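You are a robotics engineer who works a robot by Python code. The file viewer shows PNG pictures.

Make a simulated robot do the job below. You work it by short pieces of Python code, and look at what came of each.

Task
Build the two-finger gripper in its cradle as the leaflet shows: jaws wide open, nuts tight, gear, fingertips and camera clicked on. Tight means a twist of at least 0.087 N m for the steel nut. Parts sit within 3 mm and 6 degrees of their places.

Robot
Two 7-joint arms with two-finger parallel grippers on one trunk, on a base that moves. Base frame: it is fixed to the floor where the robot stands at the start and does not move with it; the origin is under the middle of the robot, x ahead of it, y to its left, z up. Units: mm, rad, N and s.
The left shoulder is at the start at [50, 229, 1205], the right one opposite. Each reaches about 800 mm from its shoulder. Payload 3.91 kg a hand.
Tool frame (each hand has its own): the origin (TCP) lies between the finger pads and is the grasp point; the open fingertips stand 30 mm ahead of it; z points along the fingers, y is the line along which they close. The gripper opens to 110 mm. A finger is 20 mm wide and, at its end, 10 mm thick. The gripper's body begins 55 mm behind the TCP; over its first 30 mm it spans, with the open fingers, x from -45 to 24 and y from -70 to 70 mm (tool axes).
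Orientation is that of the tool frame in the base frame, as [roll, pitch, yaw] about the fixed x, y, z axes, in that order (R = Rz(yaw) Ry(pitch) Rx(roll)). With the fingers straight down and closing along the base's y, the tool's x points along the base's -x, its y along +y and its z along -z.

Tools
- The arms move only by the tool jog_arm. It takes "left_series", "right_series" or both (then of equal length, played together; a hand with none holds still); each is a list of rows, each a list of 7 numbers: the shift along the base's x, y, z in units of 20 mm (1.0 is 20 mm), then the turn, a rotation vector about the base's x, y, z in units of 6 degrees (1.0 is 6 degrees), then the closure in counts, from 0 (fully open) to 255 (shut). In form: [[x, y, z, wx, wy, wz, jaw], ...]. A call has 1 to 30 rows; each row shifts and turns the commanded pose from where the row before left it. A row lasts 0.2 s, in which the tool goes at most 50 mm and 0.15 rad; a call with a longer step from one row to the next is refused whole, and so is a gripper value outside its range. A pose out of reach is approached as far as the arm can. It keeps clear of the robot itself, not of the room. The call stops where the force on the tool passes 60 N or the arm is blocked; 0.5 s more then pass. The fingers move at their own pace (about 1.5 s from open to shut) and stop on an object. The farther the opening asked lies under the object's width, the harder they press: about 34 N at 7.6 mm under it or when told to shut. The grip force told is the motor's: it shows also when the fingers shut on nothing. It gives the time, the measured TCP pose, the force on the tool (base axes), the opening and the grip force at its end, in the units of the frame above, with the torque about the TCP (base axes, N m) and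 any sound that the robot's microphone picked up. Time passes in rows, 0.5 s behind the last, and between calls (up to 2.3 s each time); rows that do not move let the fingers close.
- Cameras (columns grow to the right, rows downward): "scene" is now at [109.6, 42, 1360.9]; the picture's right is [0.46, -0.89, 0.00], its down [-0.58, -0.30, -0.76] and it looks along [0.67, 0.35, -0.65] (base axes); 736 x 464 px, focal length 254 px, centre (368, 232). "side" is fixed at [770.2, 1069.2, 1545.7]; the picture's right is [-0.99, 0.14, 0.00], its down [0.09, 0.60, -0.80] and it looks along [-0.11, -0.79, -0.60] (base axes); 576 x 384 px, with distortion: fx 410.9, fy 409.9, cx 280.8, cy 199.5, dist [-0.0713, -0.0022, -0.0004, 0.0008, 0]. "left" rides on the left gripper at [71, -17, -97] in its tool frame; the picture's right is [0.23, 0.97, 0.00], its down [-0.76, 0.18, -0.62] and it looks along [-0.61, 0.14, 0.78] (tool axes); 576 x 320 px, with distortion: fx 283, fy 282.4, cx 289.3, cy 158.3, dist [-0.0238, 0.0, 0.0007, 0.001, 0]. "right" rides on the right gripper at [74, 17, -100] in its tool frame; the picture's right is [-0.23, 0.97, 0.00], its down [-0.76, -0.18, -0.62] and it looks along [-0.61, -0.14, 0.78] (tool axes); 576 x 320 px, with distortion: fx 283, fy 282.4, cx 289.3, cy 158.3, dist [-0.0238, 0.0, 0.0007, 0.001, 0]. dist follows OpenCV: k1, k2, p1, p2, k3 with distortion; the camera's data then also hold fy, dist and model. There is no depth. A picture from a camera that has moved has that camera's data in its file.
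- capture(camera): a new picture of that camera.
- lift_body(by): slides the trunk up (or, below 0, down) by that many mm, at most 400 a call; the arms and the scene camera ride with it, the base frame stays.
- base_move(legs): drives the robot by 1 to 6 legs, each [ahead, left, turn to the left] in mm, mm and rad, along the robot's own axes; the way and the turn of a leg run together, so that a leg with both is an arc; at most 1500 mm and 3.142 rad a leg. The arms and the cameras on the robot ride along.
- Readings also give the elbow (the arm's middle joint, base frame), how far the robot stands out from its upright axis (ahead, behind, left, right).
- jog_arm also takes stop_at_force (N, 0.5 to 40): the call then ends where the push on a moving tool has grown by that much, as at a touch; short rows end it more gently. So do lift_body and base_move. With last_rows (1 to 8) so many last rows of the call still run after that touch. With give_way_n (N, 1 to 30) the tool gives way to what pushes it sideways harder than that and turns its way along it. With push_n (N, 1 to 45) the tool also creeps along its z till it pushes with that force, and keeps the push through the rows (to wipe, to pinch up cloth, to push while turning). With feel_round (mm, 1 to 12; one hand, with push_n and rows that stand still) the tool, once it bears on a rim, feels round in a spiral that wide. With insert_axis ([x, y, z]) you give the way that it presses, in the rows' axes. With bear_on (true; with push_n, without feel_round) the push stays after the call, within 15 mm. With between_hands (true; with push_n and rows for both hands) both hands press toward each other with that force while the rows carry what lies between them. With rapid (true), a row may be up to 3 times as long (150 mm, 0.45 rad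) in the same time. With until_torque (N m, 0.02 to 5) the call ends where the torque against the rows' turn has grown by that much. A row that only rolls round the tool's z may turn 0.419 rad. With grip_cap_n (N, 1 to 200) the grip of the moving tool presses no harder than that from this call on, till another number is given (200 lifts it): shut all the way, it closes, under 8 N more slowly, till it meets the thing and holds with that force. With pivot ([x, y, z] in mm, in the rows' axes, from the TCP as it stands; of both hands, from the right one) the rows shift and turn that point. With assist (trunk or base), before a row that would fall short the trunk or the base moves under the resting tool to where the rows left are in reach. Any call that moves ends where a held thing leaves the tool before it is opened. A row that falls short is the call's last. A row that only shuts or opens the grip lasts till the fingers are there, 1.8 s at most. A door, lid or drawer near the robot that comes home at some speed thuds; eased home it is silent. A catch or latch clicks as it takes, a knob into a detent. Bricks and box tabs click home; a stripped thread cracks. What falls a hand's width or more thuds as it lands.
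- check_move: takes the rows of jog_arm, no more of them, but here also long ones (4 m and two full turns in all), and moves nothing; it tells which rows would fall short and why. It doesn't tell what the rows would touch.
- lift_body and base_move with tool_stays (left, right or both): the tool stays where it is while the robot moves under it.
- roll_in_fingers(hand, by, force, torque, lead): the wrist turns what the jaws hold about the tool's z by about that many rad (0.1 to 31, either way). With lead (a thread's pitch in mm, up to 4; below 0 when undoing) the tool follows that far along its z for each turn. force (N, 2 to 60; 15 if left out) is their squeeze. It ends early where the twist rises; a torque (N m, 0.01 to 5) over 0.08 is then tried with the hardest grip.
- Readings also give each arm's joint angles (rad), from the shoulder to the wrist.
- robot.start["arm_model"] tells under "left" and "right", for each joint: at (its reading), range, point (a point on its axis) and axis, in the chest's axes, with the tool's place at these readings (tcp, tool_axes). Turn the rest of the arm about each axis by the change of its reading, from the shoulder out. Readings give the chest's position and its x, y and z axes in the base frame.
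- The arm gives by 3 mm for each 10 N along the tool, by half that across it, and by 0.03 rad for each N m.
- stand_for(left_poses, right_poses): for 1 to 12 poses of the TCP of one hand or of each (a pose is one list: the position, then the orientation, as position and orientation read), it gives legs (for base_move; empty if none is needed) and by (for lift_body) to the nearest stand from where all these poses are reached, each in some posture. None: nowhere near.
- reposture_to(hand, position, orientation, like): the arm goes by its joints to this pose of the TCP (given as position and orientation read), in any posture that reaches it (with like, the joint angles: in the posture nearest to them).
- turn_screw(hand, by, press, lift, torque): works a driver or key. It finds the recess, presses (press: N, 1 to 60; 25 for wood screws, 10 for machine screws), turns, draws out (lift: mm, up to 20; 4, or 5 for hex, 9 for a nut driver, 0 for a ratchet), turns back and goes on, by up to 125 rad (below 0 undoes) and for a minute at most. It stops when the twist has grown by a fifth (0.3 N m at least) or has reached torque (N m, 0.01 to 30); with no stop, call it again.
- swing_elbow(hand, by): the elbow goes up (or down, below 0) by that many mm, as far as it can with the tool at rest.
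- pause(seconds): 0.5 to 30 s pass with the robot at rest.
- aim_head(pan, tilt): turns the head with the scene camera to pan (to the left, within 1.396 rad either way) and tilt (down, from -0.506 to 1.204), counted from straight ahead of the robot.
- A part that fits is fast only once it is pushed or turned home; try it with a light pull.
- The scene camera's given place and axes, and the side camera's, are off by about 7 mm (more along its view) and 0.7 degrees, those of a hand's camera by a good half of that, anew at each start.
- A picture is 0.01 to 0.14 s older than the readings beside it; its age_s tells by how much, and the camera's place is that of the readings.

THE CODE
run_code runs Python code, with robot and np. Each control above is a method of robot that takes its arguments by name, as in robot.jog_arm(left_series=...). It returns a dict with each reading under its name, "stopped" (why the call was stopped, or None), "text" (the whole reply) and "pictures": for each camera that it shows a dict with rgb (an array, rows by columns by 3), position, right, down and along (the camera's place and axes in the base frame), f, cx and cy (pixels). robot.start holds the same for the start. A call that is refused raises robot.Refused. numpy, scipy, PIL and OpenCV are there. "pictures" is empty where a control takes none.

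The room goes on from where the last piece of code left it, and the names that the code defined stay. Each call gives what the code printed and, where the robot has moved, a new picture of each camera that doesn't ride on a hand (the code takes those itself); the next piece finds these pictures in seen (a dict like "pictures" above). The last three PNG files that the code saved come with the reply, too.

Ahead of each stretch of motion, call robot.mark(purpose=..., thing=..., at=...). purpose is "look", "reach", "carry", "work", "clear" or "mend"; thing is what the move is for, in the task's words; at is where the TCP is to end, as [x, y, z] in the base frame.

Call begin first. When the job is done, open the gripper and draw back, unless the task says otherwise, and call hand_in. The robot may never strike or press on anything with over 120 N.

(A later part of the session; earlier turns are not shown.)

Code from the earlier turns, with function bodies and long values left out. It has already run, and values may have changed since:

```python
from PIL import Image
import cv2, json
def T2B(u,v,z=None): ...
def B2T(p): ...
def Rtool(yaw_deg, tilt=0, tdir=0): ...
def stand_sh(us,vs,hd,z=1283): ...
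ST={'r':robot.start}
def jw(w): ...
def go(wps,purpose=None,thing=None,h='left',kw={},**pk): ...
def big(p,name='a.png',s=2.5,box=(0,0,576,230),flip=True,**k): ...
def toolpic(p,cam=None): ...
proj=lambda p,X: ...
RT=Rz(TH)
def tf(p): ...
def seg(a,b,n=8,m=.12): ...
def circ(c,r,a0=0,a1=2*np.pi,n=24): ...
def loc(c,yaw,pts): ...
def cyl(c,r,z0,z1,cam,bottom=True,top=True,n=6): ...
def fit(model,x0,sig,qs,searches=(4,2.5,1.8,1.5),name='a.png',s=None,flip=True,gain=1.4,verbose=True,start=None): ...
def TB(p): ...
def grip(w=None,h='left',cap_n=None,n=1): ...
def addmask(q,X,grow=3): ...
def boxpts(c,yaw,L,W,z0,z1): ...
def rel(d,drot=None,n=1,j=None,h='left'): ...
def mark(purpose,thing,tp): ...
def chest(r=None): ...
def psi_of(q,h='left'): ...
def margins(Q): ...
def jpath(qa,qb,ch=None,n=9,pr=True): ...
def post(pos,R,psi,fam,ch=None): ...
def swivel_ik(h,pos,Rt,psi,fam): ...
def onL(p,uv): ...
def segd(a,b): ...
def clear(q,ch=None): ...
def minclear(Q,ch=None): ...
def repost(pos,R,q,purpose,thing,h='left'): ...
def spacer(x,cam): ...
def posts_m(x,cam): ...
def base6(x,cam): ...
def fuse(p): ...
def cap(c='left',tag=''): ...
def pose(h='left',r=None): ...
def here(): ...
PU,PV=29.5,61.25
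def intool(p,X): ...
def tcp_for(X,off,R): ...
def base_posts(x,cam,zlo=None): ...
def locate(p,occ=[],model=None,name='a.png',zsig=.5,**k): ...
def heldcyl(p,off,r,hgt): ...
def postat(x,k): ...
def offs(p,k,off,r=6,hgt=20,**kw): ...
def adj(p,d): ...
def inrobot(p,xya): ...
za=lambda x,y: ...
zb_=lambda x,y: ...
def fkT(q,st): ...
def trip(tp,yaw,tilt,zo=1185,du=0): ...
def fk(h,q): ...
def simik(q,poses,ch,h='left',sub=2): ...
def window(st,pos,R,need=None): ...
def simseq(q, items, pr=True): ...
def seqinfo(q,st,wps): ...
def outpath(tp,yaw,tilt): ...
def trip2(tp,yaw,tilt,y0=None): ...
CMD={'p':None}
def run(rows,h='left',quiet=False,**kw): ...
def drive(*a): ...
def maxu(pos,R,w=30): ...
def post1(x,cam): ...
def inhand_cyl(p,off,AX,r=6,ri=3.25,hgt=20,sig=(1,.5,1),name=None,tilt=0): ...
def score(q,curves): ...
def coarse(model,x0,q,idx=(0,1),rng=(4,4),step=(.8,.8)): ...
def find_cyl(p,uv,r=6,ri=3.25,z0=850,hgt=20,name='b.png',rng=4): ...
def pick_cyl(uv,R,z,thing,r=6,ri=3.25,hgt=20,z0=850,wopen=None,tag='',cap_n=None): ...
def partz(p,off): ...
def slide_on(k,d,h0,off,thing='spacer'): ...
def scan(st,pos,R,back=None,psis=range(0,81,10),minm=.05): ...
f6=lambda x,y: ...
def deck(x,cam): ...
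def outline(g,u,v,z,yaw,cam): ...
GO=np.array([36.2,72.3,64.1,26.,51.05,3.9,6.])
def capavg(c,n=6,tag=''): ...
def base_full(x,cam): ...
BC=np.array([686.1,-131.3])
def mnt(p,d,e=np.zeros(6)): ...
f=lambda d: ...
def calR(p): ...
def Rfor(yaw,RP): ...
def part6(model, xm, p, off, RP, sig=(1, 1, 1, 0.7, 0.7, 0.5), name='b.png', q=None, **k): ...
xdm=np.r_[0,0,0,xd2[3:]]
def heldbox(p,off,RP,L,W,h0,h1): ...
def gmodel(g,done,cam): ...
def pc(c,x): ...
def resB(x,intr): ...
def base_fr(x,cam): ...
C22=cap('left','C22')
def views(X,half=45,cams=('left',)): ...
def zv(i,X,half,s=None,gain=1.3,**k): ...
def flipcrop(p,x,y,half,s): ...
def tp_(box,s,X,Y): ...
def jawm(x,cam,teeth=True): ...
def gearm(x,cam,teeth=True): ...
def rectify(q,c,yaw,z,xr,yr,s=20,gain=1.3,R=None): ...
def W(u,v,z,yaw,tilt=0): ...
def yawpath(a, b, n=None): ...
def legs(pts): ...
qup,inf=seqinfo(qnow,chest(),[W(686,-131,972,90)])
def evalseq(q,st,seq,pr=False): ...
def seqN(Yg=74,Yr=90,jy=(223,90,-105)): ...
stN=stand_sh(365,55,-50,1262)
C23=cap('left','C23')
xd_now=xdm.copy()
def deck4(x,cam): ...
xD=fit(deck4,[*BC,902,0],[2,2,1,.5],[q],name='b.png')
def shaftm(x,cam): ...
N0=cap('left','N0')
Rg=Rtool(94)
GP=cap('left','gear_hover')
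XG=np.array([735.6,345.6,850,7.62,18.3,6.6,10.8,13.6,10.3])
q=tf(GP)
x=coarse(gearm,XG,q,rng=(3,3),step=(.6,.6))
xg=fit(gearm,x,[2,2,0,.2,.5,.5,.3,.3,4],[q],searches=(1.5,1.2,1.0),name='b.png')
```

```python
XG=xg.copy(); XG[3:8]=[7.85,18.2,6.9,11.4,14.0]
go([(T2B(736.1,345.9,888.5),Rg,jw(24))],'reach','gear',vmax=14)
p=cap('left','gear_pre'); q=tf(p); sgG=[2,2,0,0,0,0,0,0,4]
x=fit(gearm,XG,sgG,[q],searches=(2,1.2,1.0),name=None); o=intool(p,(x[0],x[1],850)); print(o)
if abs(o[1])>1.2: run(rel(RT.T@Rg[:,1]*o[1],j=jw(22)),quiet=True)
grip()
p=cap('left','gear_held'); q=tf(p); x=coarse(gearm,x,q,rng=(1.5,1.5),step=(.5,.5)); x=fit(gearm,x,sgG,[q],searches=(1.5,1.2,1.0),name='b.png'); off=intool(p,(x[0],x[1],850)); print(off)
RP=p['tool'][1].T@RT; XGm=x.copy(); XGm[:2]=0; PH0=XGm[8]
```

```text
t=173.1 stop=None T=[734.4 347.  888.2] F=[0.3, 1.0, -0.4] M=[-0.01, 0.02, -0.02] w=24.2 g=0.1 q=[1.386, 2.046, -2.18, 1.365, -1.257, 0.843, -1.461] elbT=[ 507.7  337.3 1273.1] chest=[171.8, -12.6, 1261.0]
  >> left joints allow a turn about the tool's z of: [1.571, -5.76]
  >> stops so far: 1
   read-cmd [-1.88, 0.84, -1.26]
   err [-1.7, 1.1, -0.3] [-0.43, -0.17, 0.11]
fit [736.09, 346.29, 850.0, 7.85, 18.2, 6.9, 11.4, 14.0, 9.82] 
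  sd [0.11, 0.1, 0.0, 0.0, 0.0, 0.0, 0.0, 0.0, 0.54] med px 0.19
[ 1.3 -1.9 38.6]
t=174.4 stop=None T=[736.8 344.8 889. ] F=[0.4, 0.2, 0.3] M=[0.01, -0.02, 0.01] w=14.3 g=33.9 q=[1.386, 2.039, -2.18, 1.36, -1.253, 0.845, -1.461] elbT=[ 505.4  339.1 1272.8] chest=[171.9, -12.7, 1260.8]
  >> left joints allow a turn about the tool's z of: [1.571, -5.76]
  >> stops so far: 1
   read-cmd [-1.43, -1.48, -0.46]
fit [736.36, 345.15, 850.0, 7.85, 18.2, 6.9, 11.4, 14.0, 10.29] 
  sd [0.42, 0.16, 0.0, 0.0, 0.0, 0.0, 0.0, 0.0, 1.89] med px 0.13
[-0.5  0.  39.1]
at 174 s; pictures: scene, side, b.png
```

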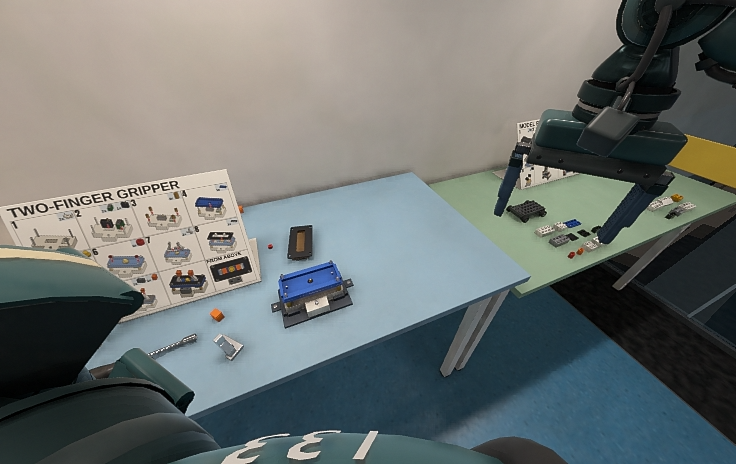

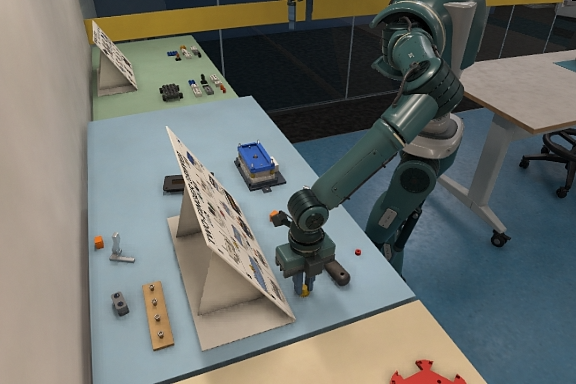

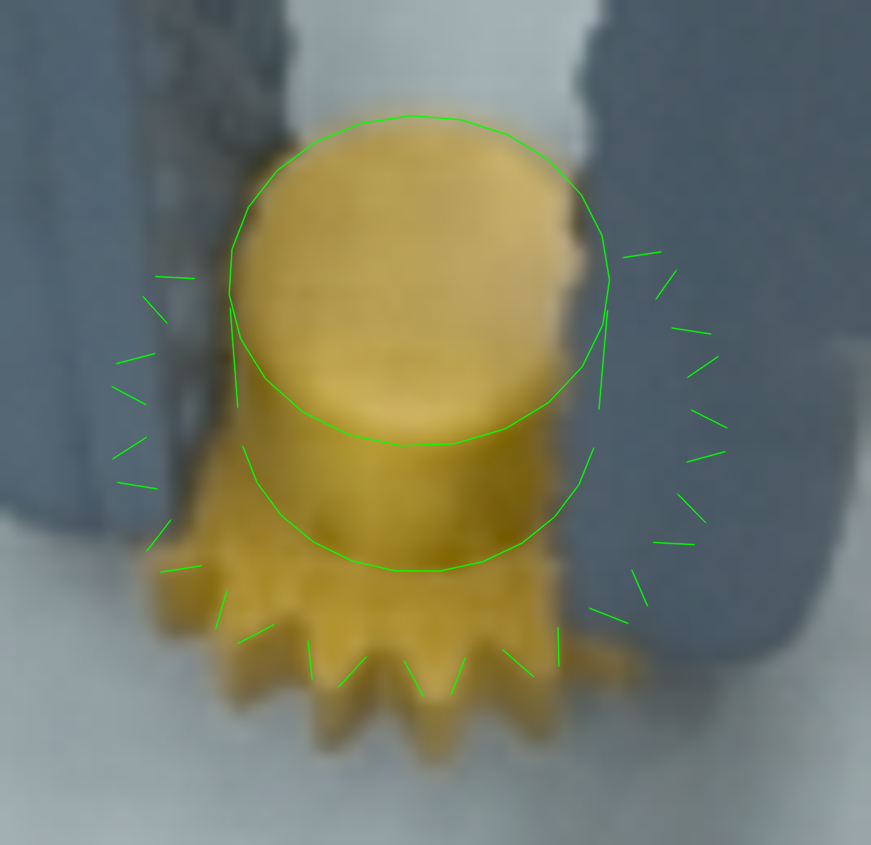

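```python
Rp=Rfor(-4,RP); SH=np.array([-0.55,-0.5])
tgt=tcp_for((685.4,-131.6,921),off,Rp)
wps=[(T2B(725,338,950),Rg),(T2B(690,-60,992),Rp),(tgt+[0,0,18],Rp),(tgt,Rp)]
print(seqinfo(np.array(ST['r']['left_joint angles']),chest(),wps)[1])
go(wps,'carry','gear',vmax=40,blend=25)
p=cap('left','gear_over'); GO1=p; big(p,'a.png',2.5,(0,0,576,320))
o1,RP1=part6(gearm,XGm,p,off,RP,sig=(.7,.7,.5,.3,.3,2),name='c.png',searches=(1.5,1.2,1.0))
def locdeck(p,occ=[],name='b.png',model=None,zs=.3,x0=None,**k):
    q=tf(p)
    for o in occ: addmask(q,o,2)
    x0=[*BC,902.3,0] if x0 is None else x0; m=model or deck4
    x=coarse(m,x0,q,rng=(2.4,2.4),step=(.8,.8))
    return fit(m,x0,[2,2,zs,.4],[q],name=name,searches=(2,1.5,1.2),start=x,**k)
xD=locdeck(p,[heldcyl(p,o1,14.2,19)]); print('corr',xD[:2]+SH-partz(p,o1)[:2])
```

```text
m(0.39, 2) e0 psi86 fore133 up241 oth17 dq0.14 [1.2, 1.2, -1.5]
t=178.1 stop=None T=[ 686.3 -129.7  959.3] F=[0.3, 0.7, -1.4] M=[0.02, 0.04, -0.01] w=14.2 g=33.8 q=[1.189, 1.251, -1.487, 1.92, -1.784, 1.347, -0.017] elbT=[ 660.4  161.4 1218.1] chest=[171.8, -12.6, 1260.5]
  >> left joints allow a turn about the tool's z of: [2.967, -2.967]
  >> stops so far: 1
   read-cmd [-0.97, 0.77, -1.16]
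   err [0.84, 2.15, -0.78] [0.4, -0.06, -0.28]
held part moved [0.03, -0.08, 0.02] [0.03, 0.02, -0.6] -> at [686.83, -128.66, 920.61] tilt/yaw [0.34, -0.13, -4.83]
fit [687.28, -131.39, 902.21, 0.03] 
  sd [0.17, 0.31, 0.28, 0.27] med px 0.12
corr [-0.1 -3.2]
at 178 s; pictures: scene, side, a.png, c.png, b.png
```

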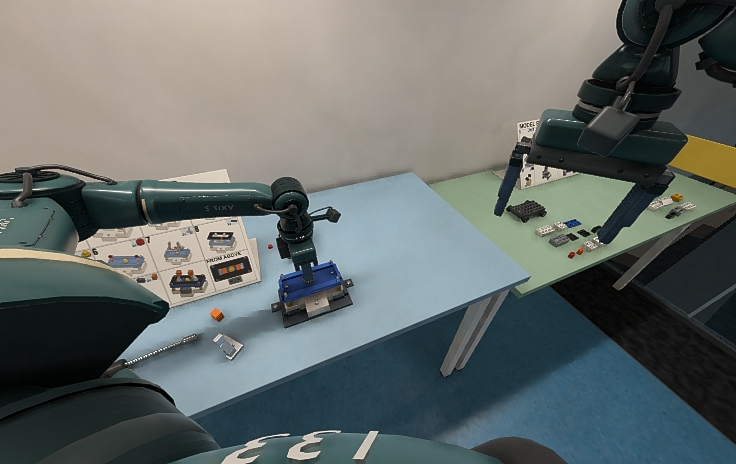

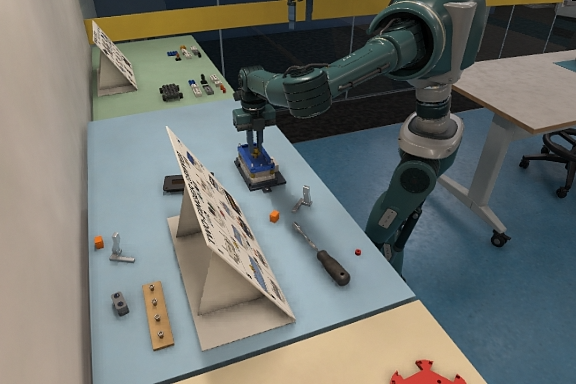

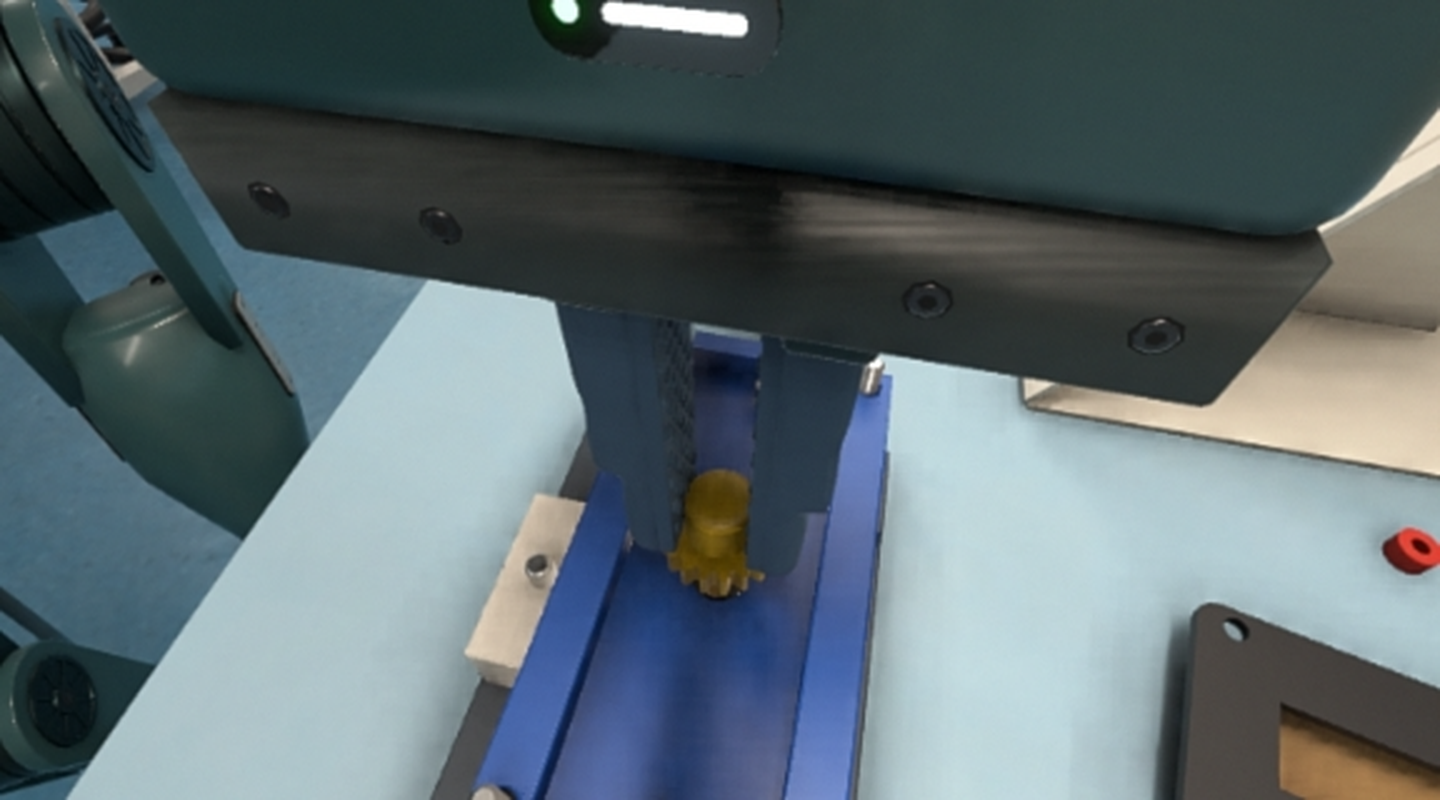

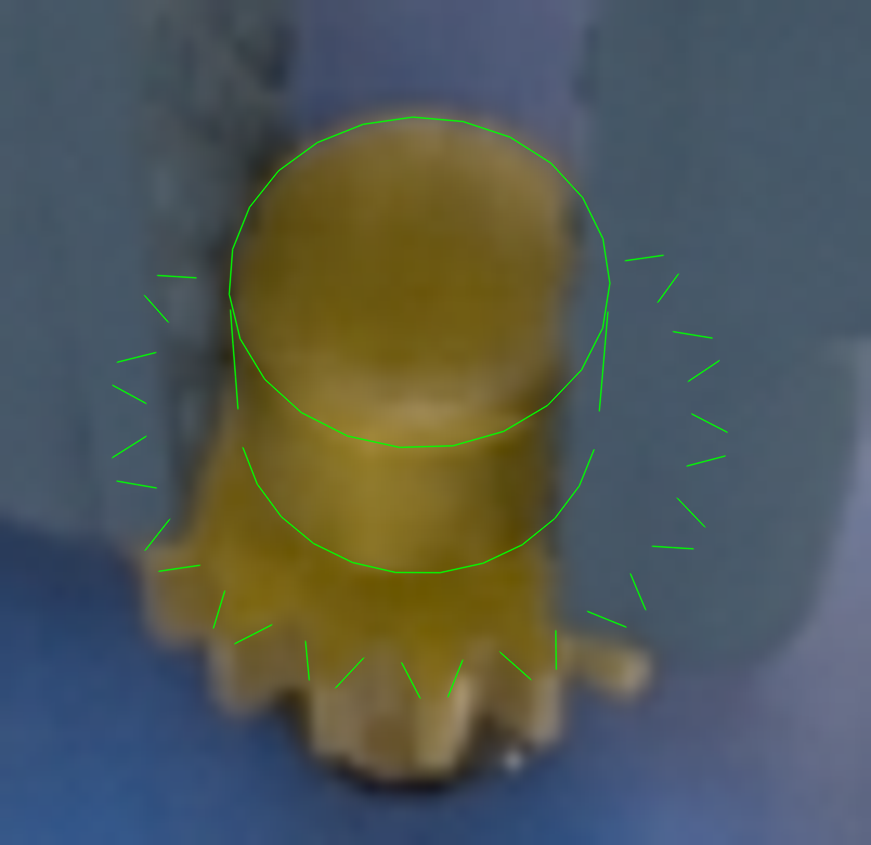

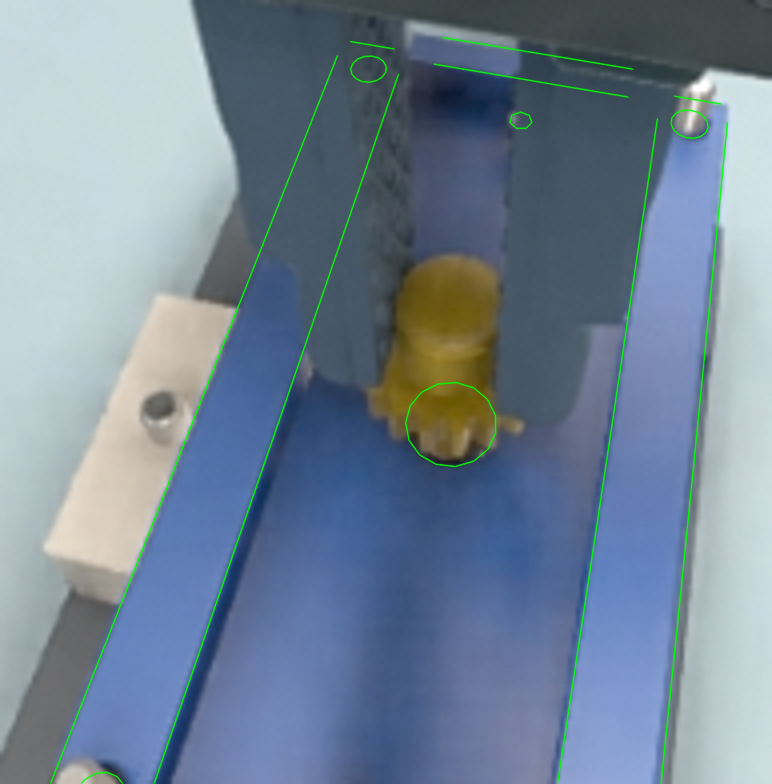

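```python
def asm(x,cam,posts=True):
    u,v,z,yaw=x; y=xdm.copy(); y[:3]=u,v,yaw; y[3:6]+=z-850; out=deck(y,cam); zb=z-20.6
    out=[c for c in out if not(len(c)==16 and np.linalg.norm(c[:,:2].mean(0)-[u,v])>20)]
    for i in(-1,1):
        for j in(-1,1):
            c=loc((u,v),yaw,[i*PU,j*PV,0]); out+=cyl(c,2.9,z+15,z+24,cam,top='far',bottom=False,n=4)
    hw,hl,bu,bv,pu_,pr,ph=GO; L_=lambda p:loc((u,v),yaw,p)
    vis=lambda P:(lambda t:(P+(cam-P)*t)[0]<u-37.5)((z+14-P[2])/(cam[2]-P[2]))
    b=[seg(L_([-bu,-bv,zb]),L_([-bu,bv,zb]),12),seg(L_([-bu,bv,zb]),L_([-bu+10,bv,zb]),5),seg(L_([-bu,-bv,zb]),L_([-bu+10,-bv,zb]),5)]
    if cam[0]<u+30: out+=b
    return out
xD=locdeck(GO1,[heldcyl(GO1,o1,14.2,19)],model=asm); d=xD[:2]+SH-partz(GO1,o1)[:2]; print('corr',d)
off=o1; t=here(); mark('carry','gear',(t[0]+d[0],t[1]+d[1],t[2]-13))
run(rel((d[0],d[1],-3.3),n=2))
p=cap('left','gear_over2'); xD=locdeck(p,[heldcyl(p,off,14.2,19)],model=asm,name='a.png'); d=xD[:2]+SH-partz(p,off)[:2]; print('corr',d,partz(p,off))
```

```text
fit [687.3, -131.43, 902.01, 0.05] 
  sd [0.15, 0.21, 0.38, 0.2] med px 0.21
corr [-0.1 -3.3]
t=178.8 stop=None T=[ 686.6 -133.9  955.6] F=[0.9, -0.7, -0.3] M=[-0.01, 0.0, 0.02] w=14.2 g=34.1 q=[1.182, 1.236, -1.489, 1.908, -1.789, 1.342, -0.014] elbT=[ 661.8  157.2 1216.6] chest=[171.9, -12.7, 1260.5]
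  >> left joints allow a turn about the tool's z of: [2.967, -2.967]
  >> stops so far: 1
   read-cmd [-0.52, -0.15, -1.56]
fit [687.01, -131.33, 902.09, -0.02] 
  sd [0.21, 0.2, 0.51, 0.19] med px 0.24
corr [0.3 0.4] [ 686.2 -132.2  916.5]
at 179 s; pictures: scene, side, b.png, a.png
```

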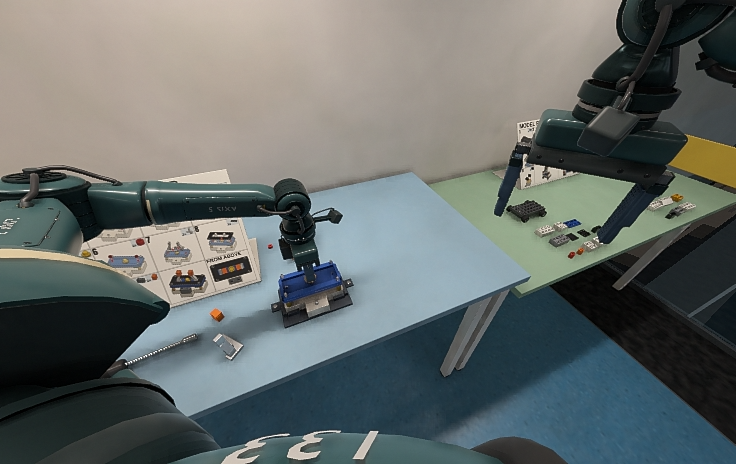

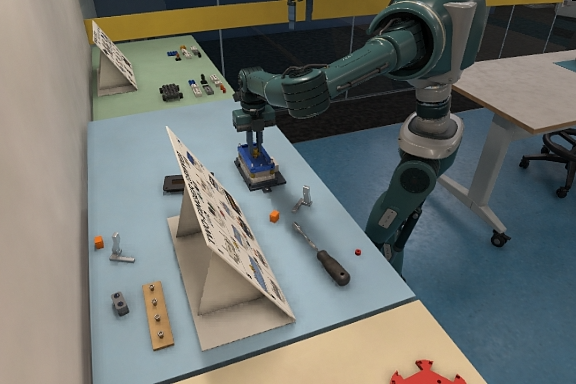

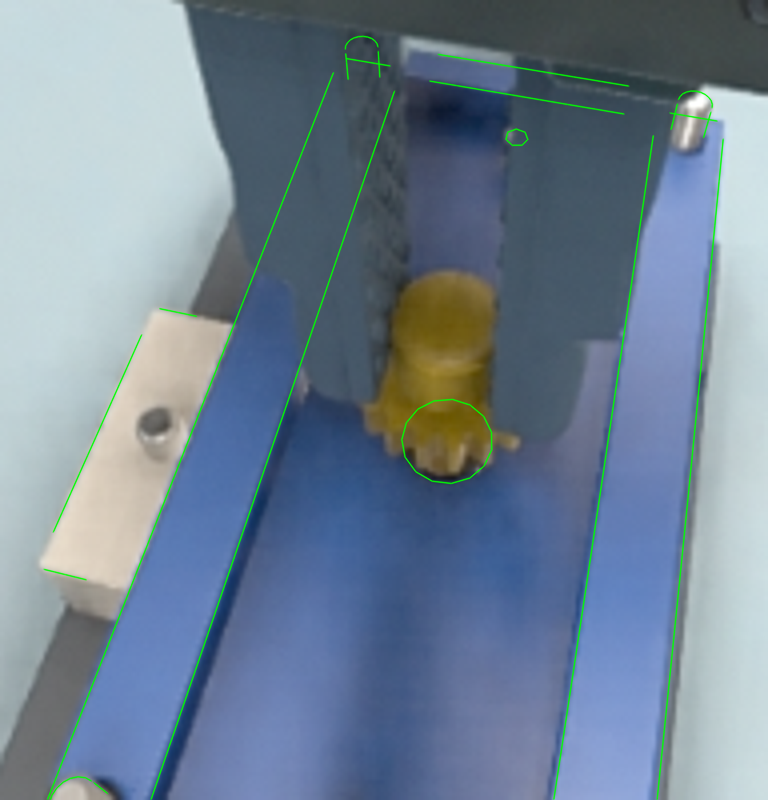

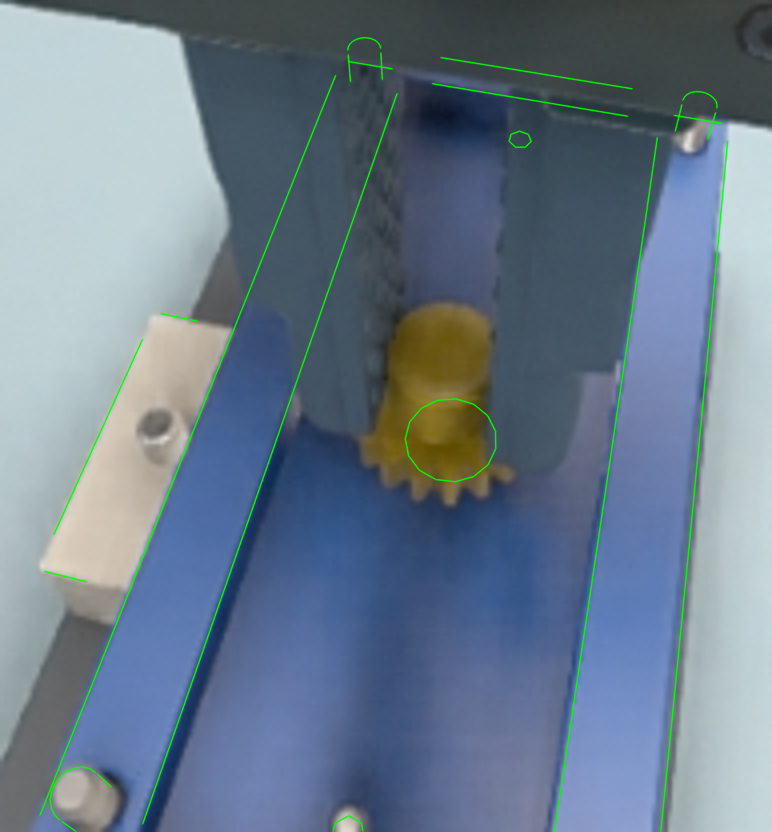

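```python
t=here(); mark('work','gear',(t[0]+.3,t[1]+.3,t[2]-9))
r=run(rel((d[0],d[1],-1.5))+rel((0,0,-12),n=8),stop_at_force=10,give_way_n=3)
p=cap('left','gear_on'); xD=locdeck(p,[heldcyl(p,off,14.2,19)],model=asm,name='a.png'); o1,RP1=part6(gearm,XGm,p,off,RP,sig=(.5,.5,.7,.3,.3,2),name='c.png',searches=(1.5,1.2,1.0)); print('corr',xD[:2]+SH-partz(p,o1)[:2])
print(r['text'][-400:])
```

```text
t=180.8 stop=None T=[ 686.1 -132.6  947.1] F=[-1.6, 1.6, 9.1] M=[0.1, 0.08, 0.0] w=14.2 g=34.0 q=[1.164, 1.229, -1.494, 1.894, -1.803, 1.319, -0.016] elbT=[ 664.   156.8 1210.8] chest=[171.4, -12.0, 1261.3]
  >> left joints allow a turn about the tool's z of: [2.967, -2.967]
  >> heard: snap
  >> stops so far: 1
fit [686.63, -131.51, 902.36, -0.06] 
  sd [0.16, 0.14, 0.27, 0.18] med px 0.22
held part moved [0.0, -0.1, 0.08] [0.03, 0.01, -0.14] -> at [686.26, -132.21, 908.17] tilt/yaw [0.33, -0.17, -4.39]
corr [-0.2  0.2]
3, -467.6, 1348.8]
left joints allow a turn about the tool's z of: [2.967, -2.967]
trunk travel left (down, up): [-482.0, 21.0]
robot x, y, heading: [169.0, -13.0, -0.643]
stands out: [501.0, 295.0, 577.0, 379.0]
chest position: [171.4, -12.0, 1261.3]
chest axes: [[0.8003, -0.5996, 0.0007], [0.5996, 0.8003, 0.0005], [-0.0008, 0.0001, 1.0]]
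head pan, tilt: [0.482, 0.714]
heard: snap
stops so far: 1
at 181 s; pictures: scene, side, a.png, c.png
```

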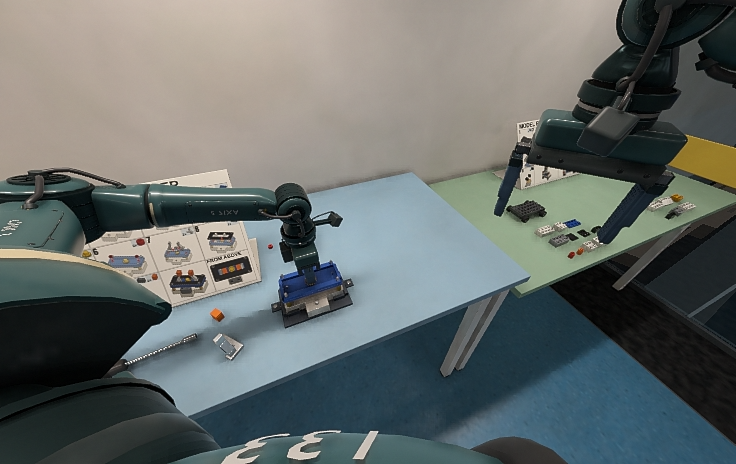

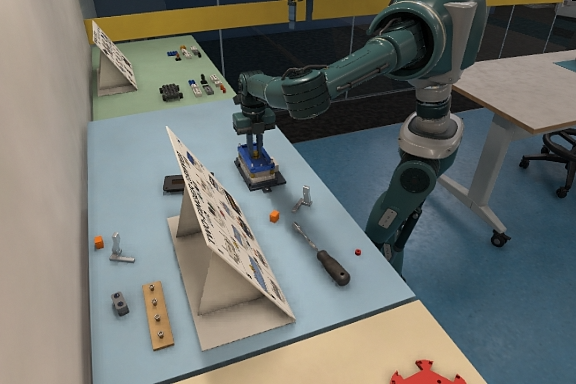

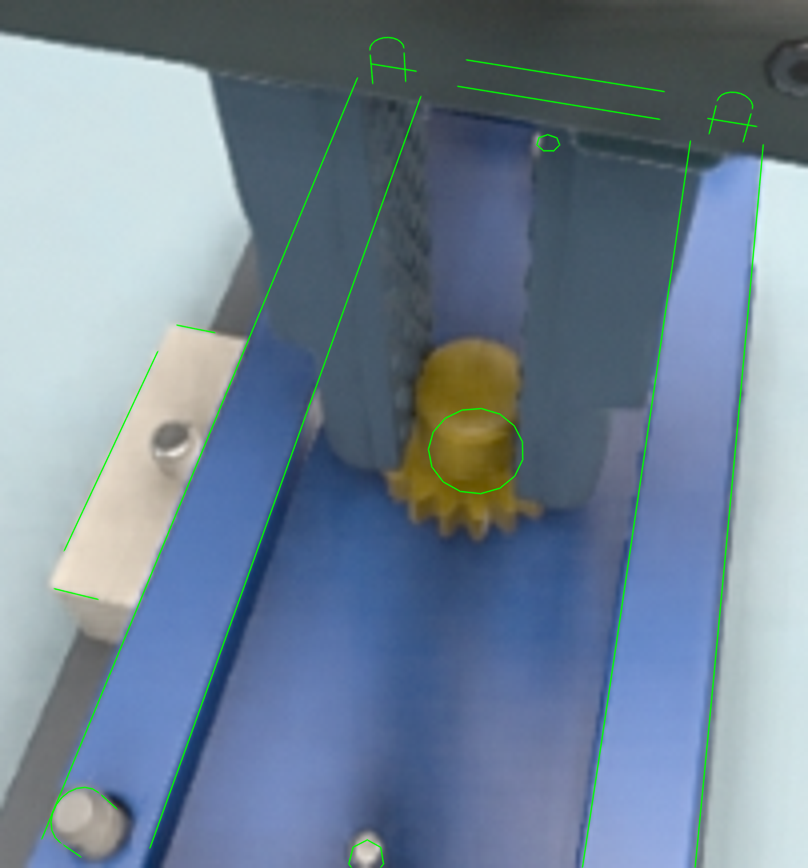

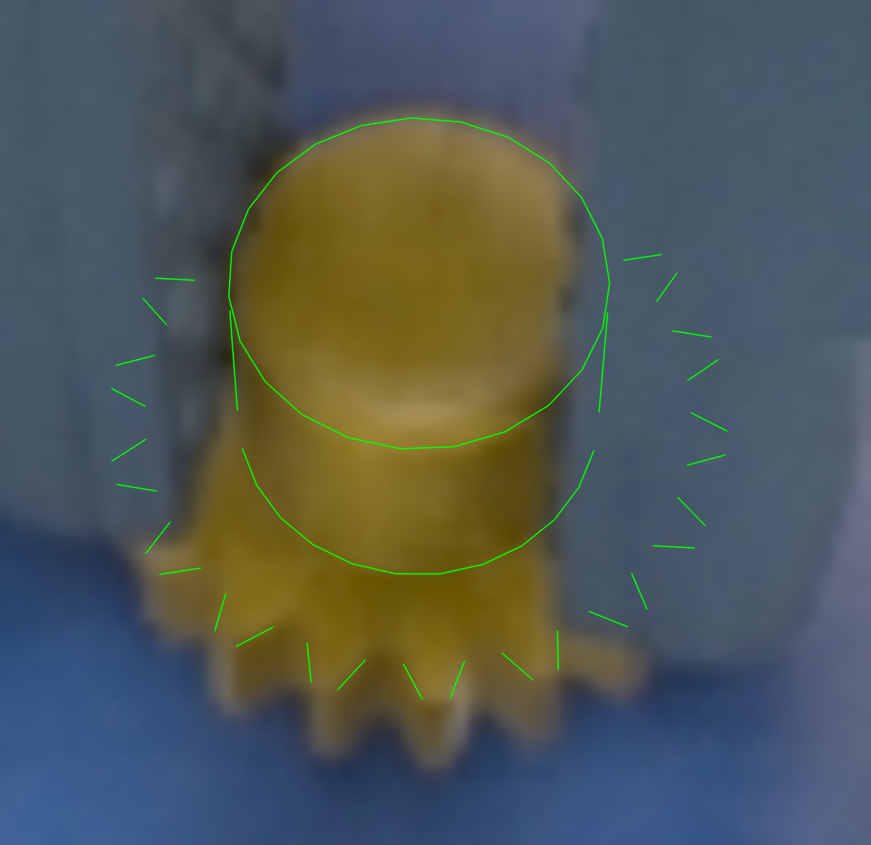

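```python
t=here(); mark('clear','gear',(t[0],t[1],t[2]+30))
run(rel((0,0,3.5))+rel((0,0,0),j=jw(24)))
go([W(t[0],t[1],980,90)+(jw(28),)],vmax=20)
p=cap('left','gear_done'); GD=p; big(p,'a.png',2.5,(0,0,576,320)); xD=locdeck(p,[B2T(TB(boxpts((686.3,-131.8),0,29,29,908,927)))],model=asm,name=None)
x=XG.copy(); x[:3]=xD[0]+SH[0],xD[1]+SH[1],908; x[8]=PH0=6
xg2=fit(gearm,x,[1,1,.5,0,0,0,0,0,4],[tf(p)],searches=(1.5,1.2,1.0),name='b.png')
```

```text
t=181.6 stop=None T=[ 686.7 -132.9  944.6] F=[0.6, 0.2, 0.0] M=[-0.02, -0.03, -0.02] w=24.4 g=0.0 q=[1.162, 1.227, -1.494, 1.89, -1.805, 1.319, -0.016] elbT=[ 662.5  154.4 1214.2] chest=[170.8, -13.2, 1261.8]
  >> left joints allow a turn about the tool's z of: [2.967, -2.967]
  >> stops so far: 1
   read-cmd [0.54, -0.38, -6.03]
t=182.5 stop=None T=[ 684.6 -130.8  982.2] F=[-0.2, -0.1, 0.5] M=[0.02, 0.01, 0.03] w=27.2 g=0.2 q=[1.215, 1.262, -1.449, 1.944, -1.754, 1.405, -0.012] elbT=[ 665.2  164.3 1221.8] chest=[170.9, -13.2, 1261.9]
  >> left joints allow a turn about the tool's z of: [2.967, -2.967]
  >> stops so far: 1
   read-cmd [-1.02, 1.25, -3.83]
   err [-1.56, 1.64, 2.2] [-0.01, -0.21, -0.13]
Traceback (most recent call last):
  File "code123", line 4, in <module>
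    p=cap('left','gear_done'); GD=p; big(p,'a.png',2.5,(0,0,576,320)); xD=locdeck(p,[B2T(TB(boxpts((686.3,-131.8),0,29,29,908,927)))],model=asm,name=None)
                                                                                         ~~^^^^^^^^^^^^^^^^^^^^^^^^^^^^^^^^^^^^^^^^
  File "code23", line 2, in TB
    def TB(p): return T2B(*p)
                      ~~~^^^^
TypeError: T2B() takes from 2 to 3 positional arguments but 8 were given
at 183 s; pictures: scene, side, a.png
```

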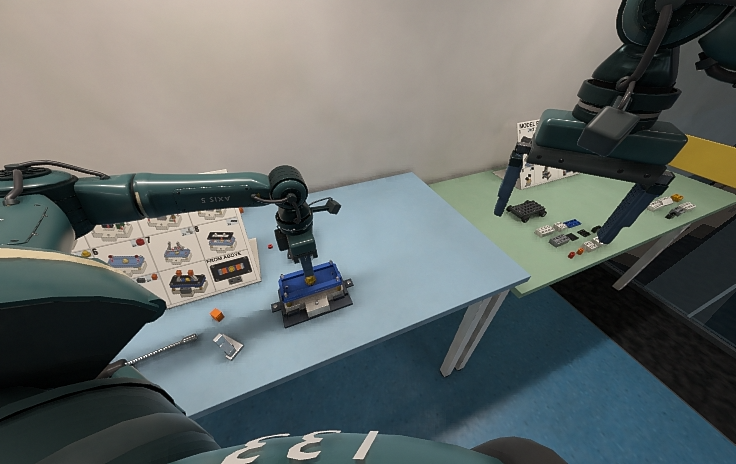

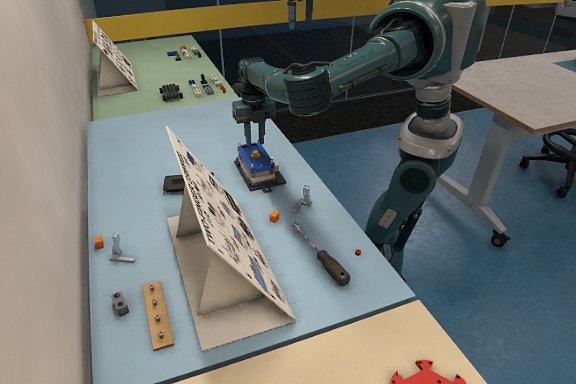

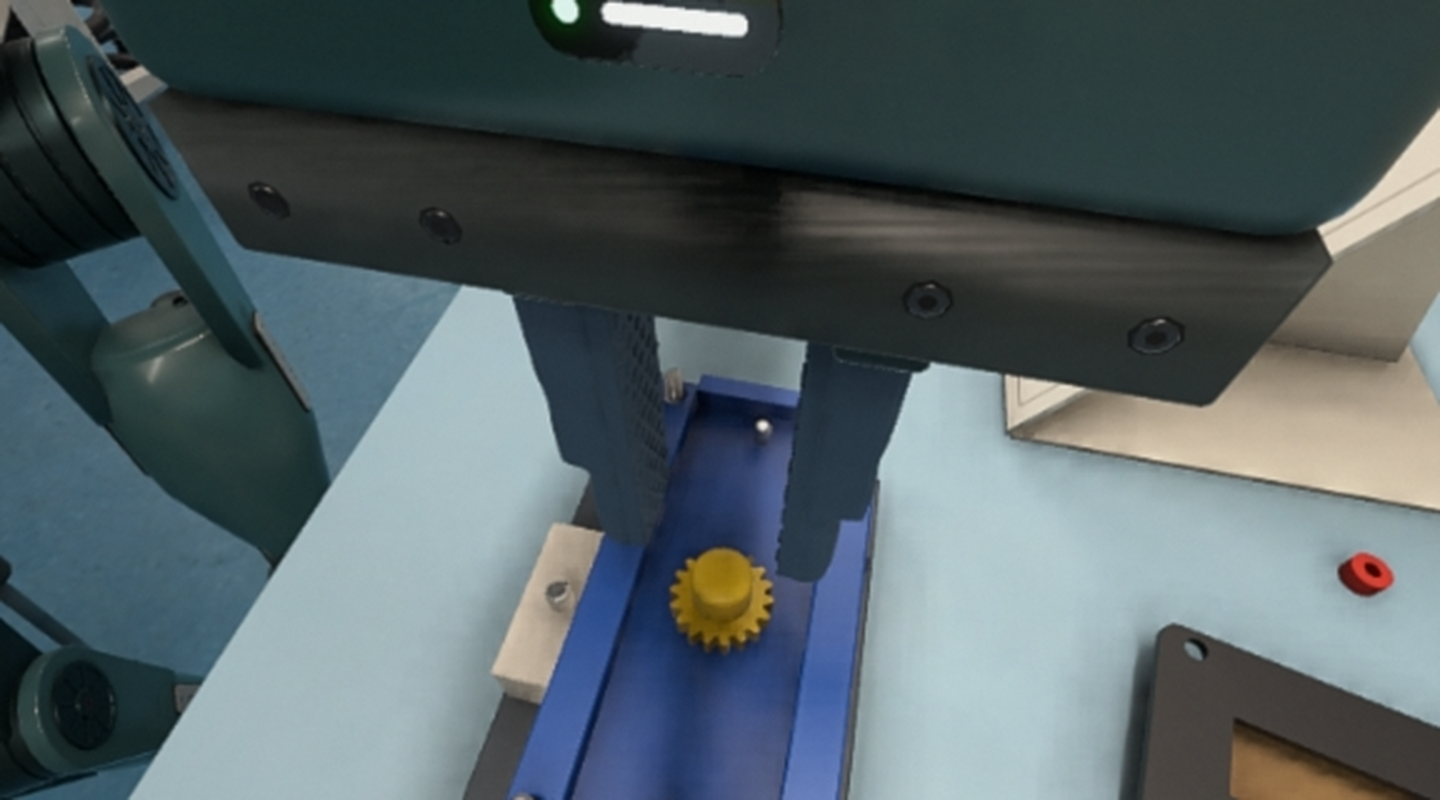

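```python
CMD['p']=None
p=GD; xD=locdeck(p,[boxpts((686.3,-131.8),0,29,29,908,927)],model=asm,name='a.png')
x=XG.copy(); x[:3]=xD[0]+SH[0],xD[1]+SH[1],908; x[8]=PH0=6
xg2=fit(gearm,x,[1,1,.5,0,0,0,0,0,4],[tf(p)],searches=(1.5,1.2,1.0),name='b.png')
xr=find_cyl(GP,(567.4,282.7),6.9,2.7,850,8,name='c.png')
```

```text
fit [685.72, -131.2, 902.36, 0.17] 
  sd [0.14, 0.27, 0.28, 0.18] med px 0.21
fit [685.74, -132.76, 909.93, 7.85, 18.2, 6.9, 11.4, 14.0, 5.84] 
  sd [0.15, 0.67, 1.59, 0.0, 0.0, 0.0, 0.0, 0.0, 0.4] med px 0.19
fit [567.91, 283.07, 6.9, 2.7, 850.0, 858.0] 
  sd [0.23, 0.14, 0.0, 0.0, 0.0, 0.0] med px 0.2
at 183 s; pictures: a.png, b.png, c.png
```

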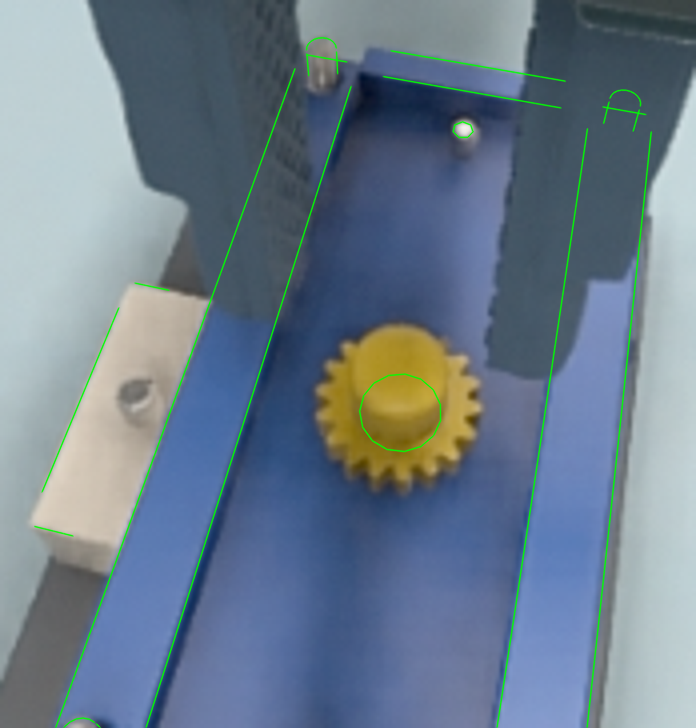

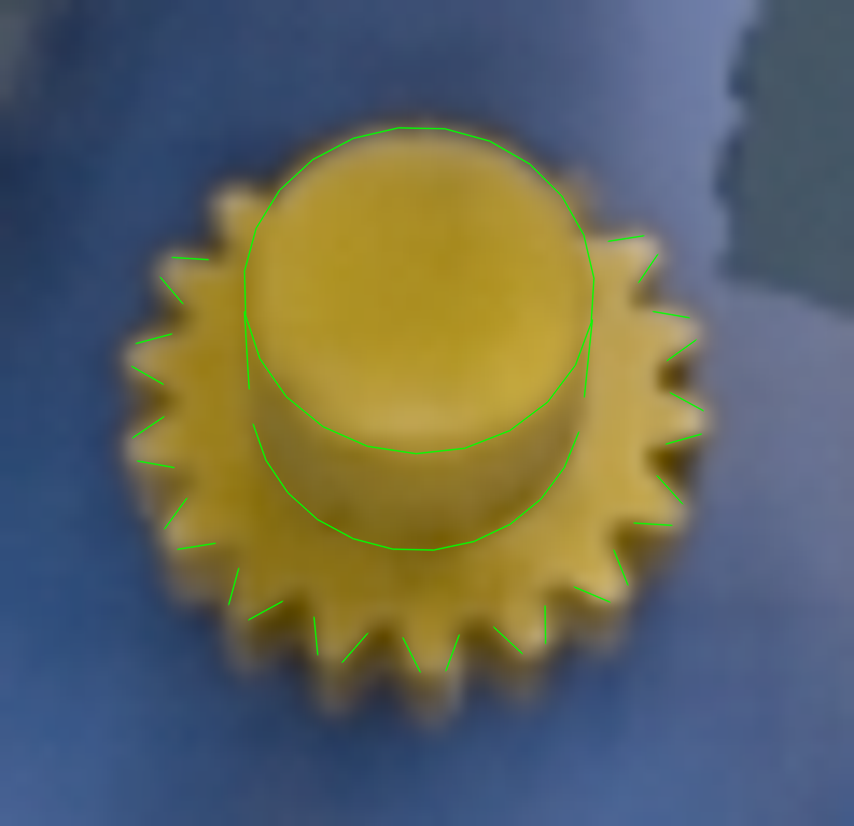

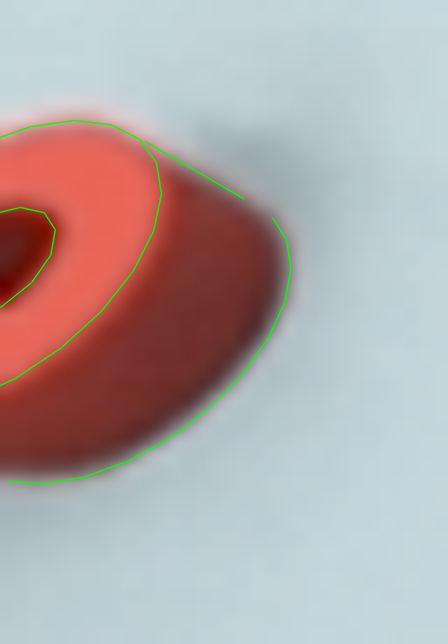

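```python
p=GD; qt=toolpic(p); w=p['read']['left_gripper_width']
# finger outline on the plane x=+10 of the tool
s=12; gy=np.arange(-50,50,1/s); gz=np.arange(-35,38,1/s); Y,Z=np.meshgrid(gy,gz)
uv=proj(qt,np.c_[np.full(Y.size,10.),Y.ravel(),Z.ravel()]).astype('f4')
im=cv2.remap((255*(p['rgb']/255.)**(1/1.6)).astype('u1'),uv[:,0].reshape(Y.shape),uv[:,1].reshape(Y.shape),cv2.INTER_CUBIC)
for y in range(-50,50,5): cv2.line(im,(int((y+50)*s),0),(int((y+50)*s),im.shape[0]),(255,255,0) if y%10==0 else (120,120,0),1); cv2.putText(im,str(y),(int((y+50)*s),12),0,.4,(255,0,0),1)
for z in range(-30,38,10): cv2.line(im,(0,int((z+35)*s)),(im.shape[1],int((z+35)*s)),(255,255,0),1); cv2.putText(im,str(z),(2,int((z+35)*s)),0,.4,(255,0,0),1)
Image.fromarray(im).save('a.png'); print(w)
```

```text
27.2
at 183 s; pictures: a.png
```

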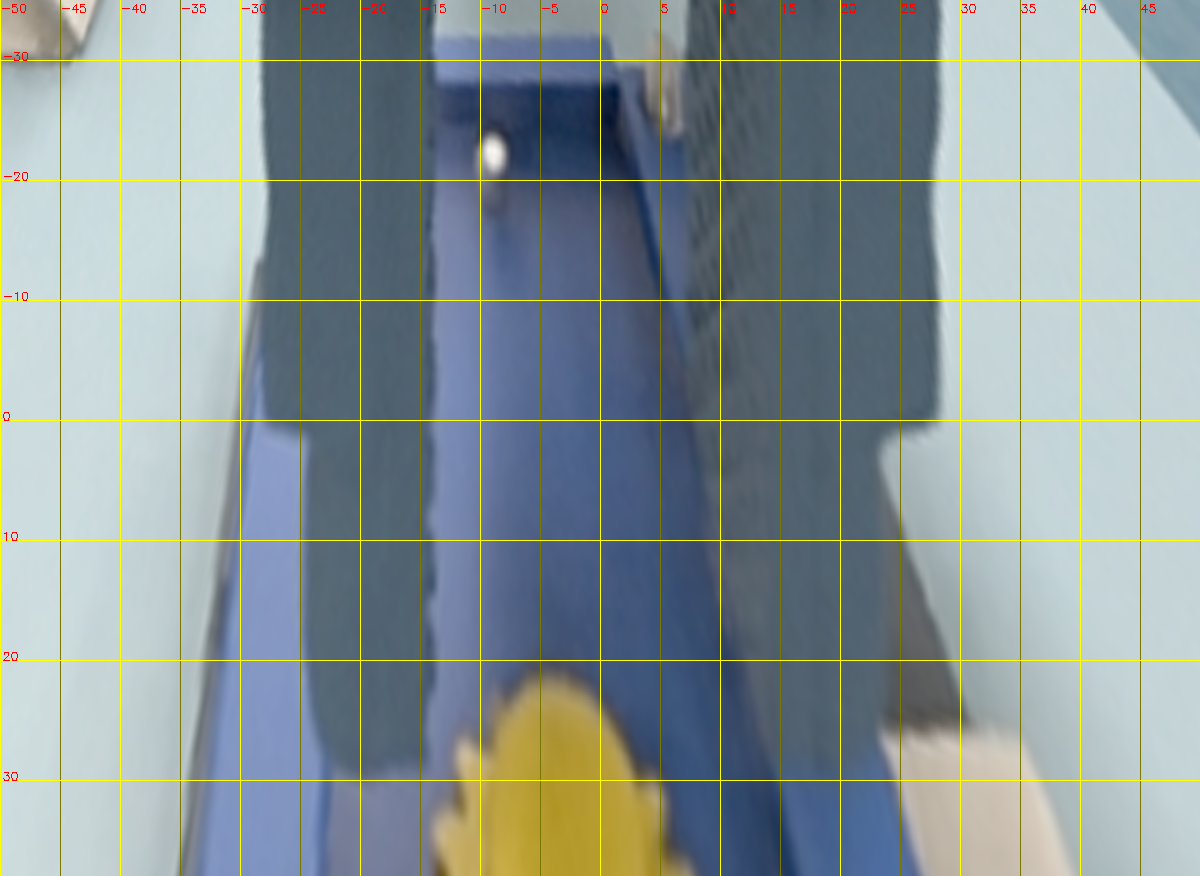

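```python
R90=Rtool(90)
wps=[W(640,100,975,90),W(572,275,925,90),W(567.7,280,900,90)+(jw(24),)]
print(seqinfo(np.array(ST['r']['left_joint angles']),chest(),wps)[1])
go(wps,'reach','red ring',vmax=40,blend=25)
p=cap('left','red1_hover'); big(p,'a.png',2.5)
q=tf(p); x=coarse(spacer,[567.7,282.9,6.9,2.7,850,858],q); xr=fit(spacer,x,[2,2,.2,.2,0,.5],[q],searches=(1.8,1.5),name='b.png'); print(intool(p,(*xr[:2],850)))
```

```text
m(0.21, 2) e0 psi35 fore229 up250 oth117 dq0.13 [1.0, 2.3, -2.2]
t=185.9 stop=None T=[569.3 280.4 898.9] F=[0.6, -0.7, -0.6] M=[0.0, 0.02, 0.0] w=23.8 g=0.0 q=[1.054, 2.318, -2.19, 2.073, -1.738, 0.536, -0.981] elbT=[ 437.6  349.5 1349. ] chest=[172.0, -12.6, 1262.5]
  >> left joints allow a turn about the tool's z of: [3.316, -4.014]
  >> stops so far: 1
   read-cmd [1.56, 0.39, -1.1]
   err [1.56, 0.39, -1.1] [-0.43, 0.58, -0.19]
fit [567.79, 283.21, 6.86, 2.85, 850.0, 857.85] 
  sd [0.1, 0.21, 0.09, 0.15, 0.0, 0.42] med px 0.1
[-2.7  1.1 49.1]
at 186 s; pictures: scene, side, a.png, b.png
```

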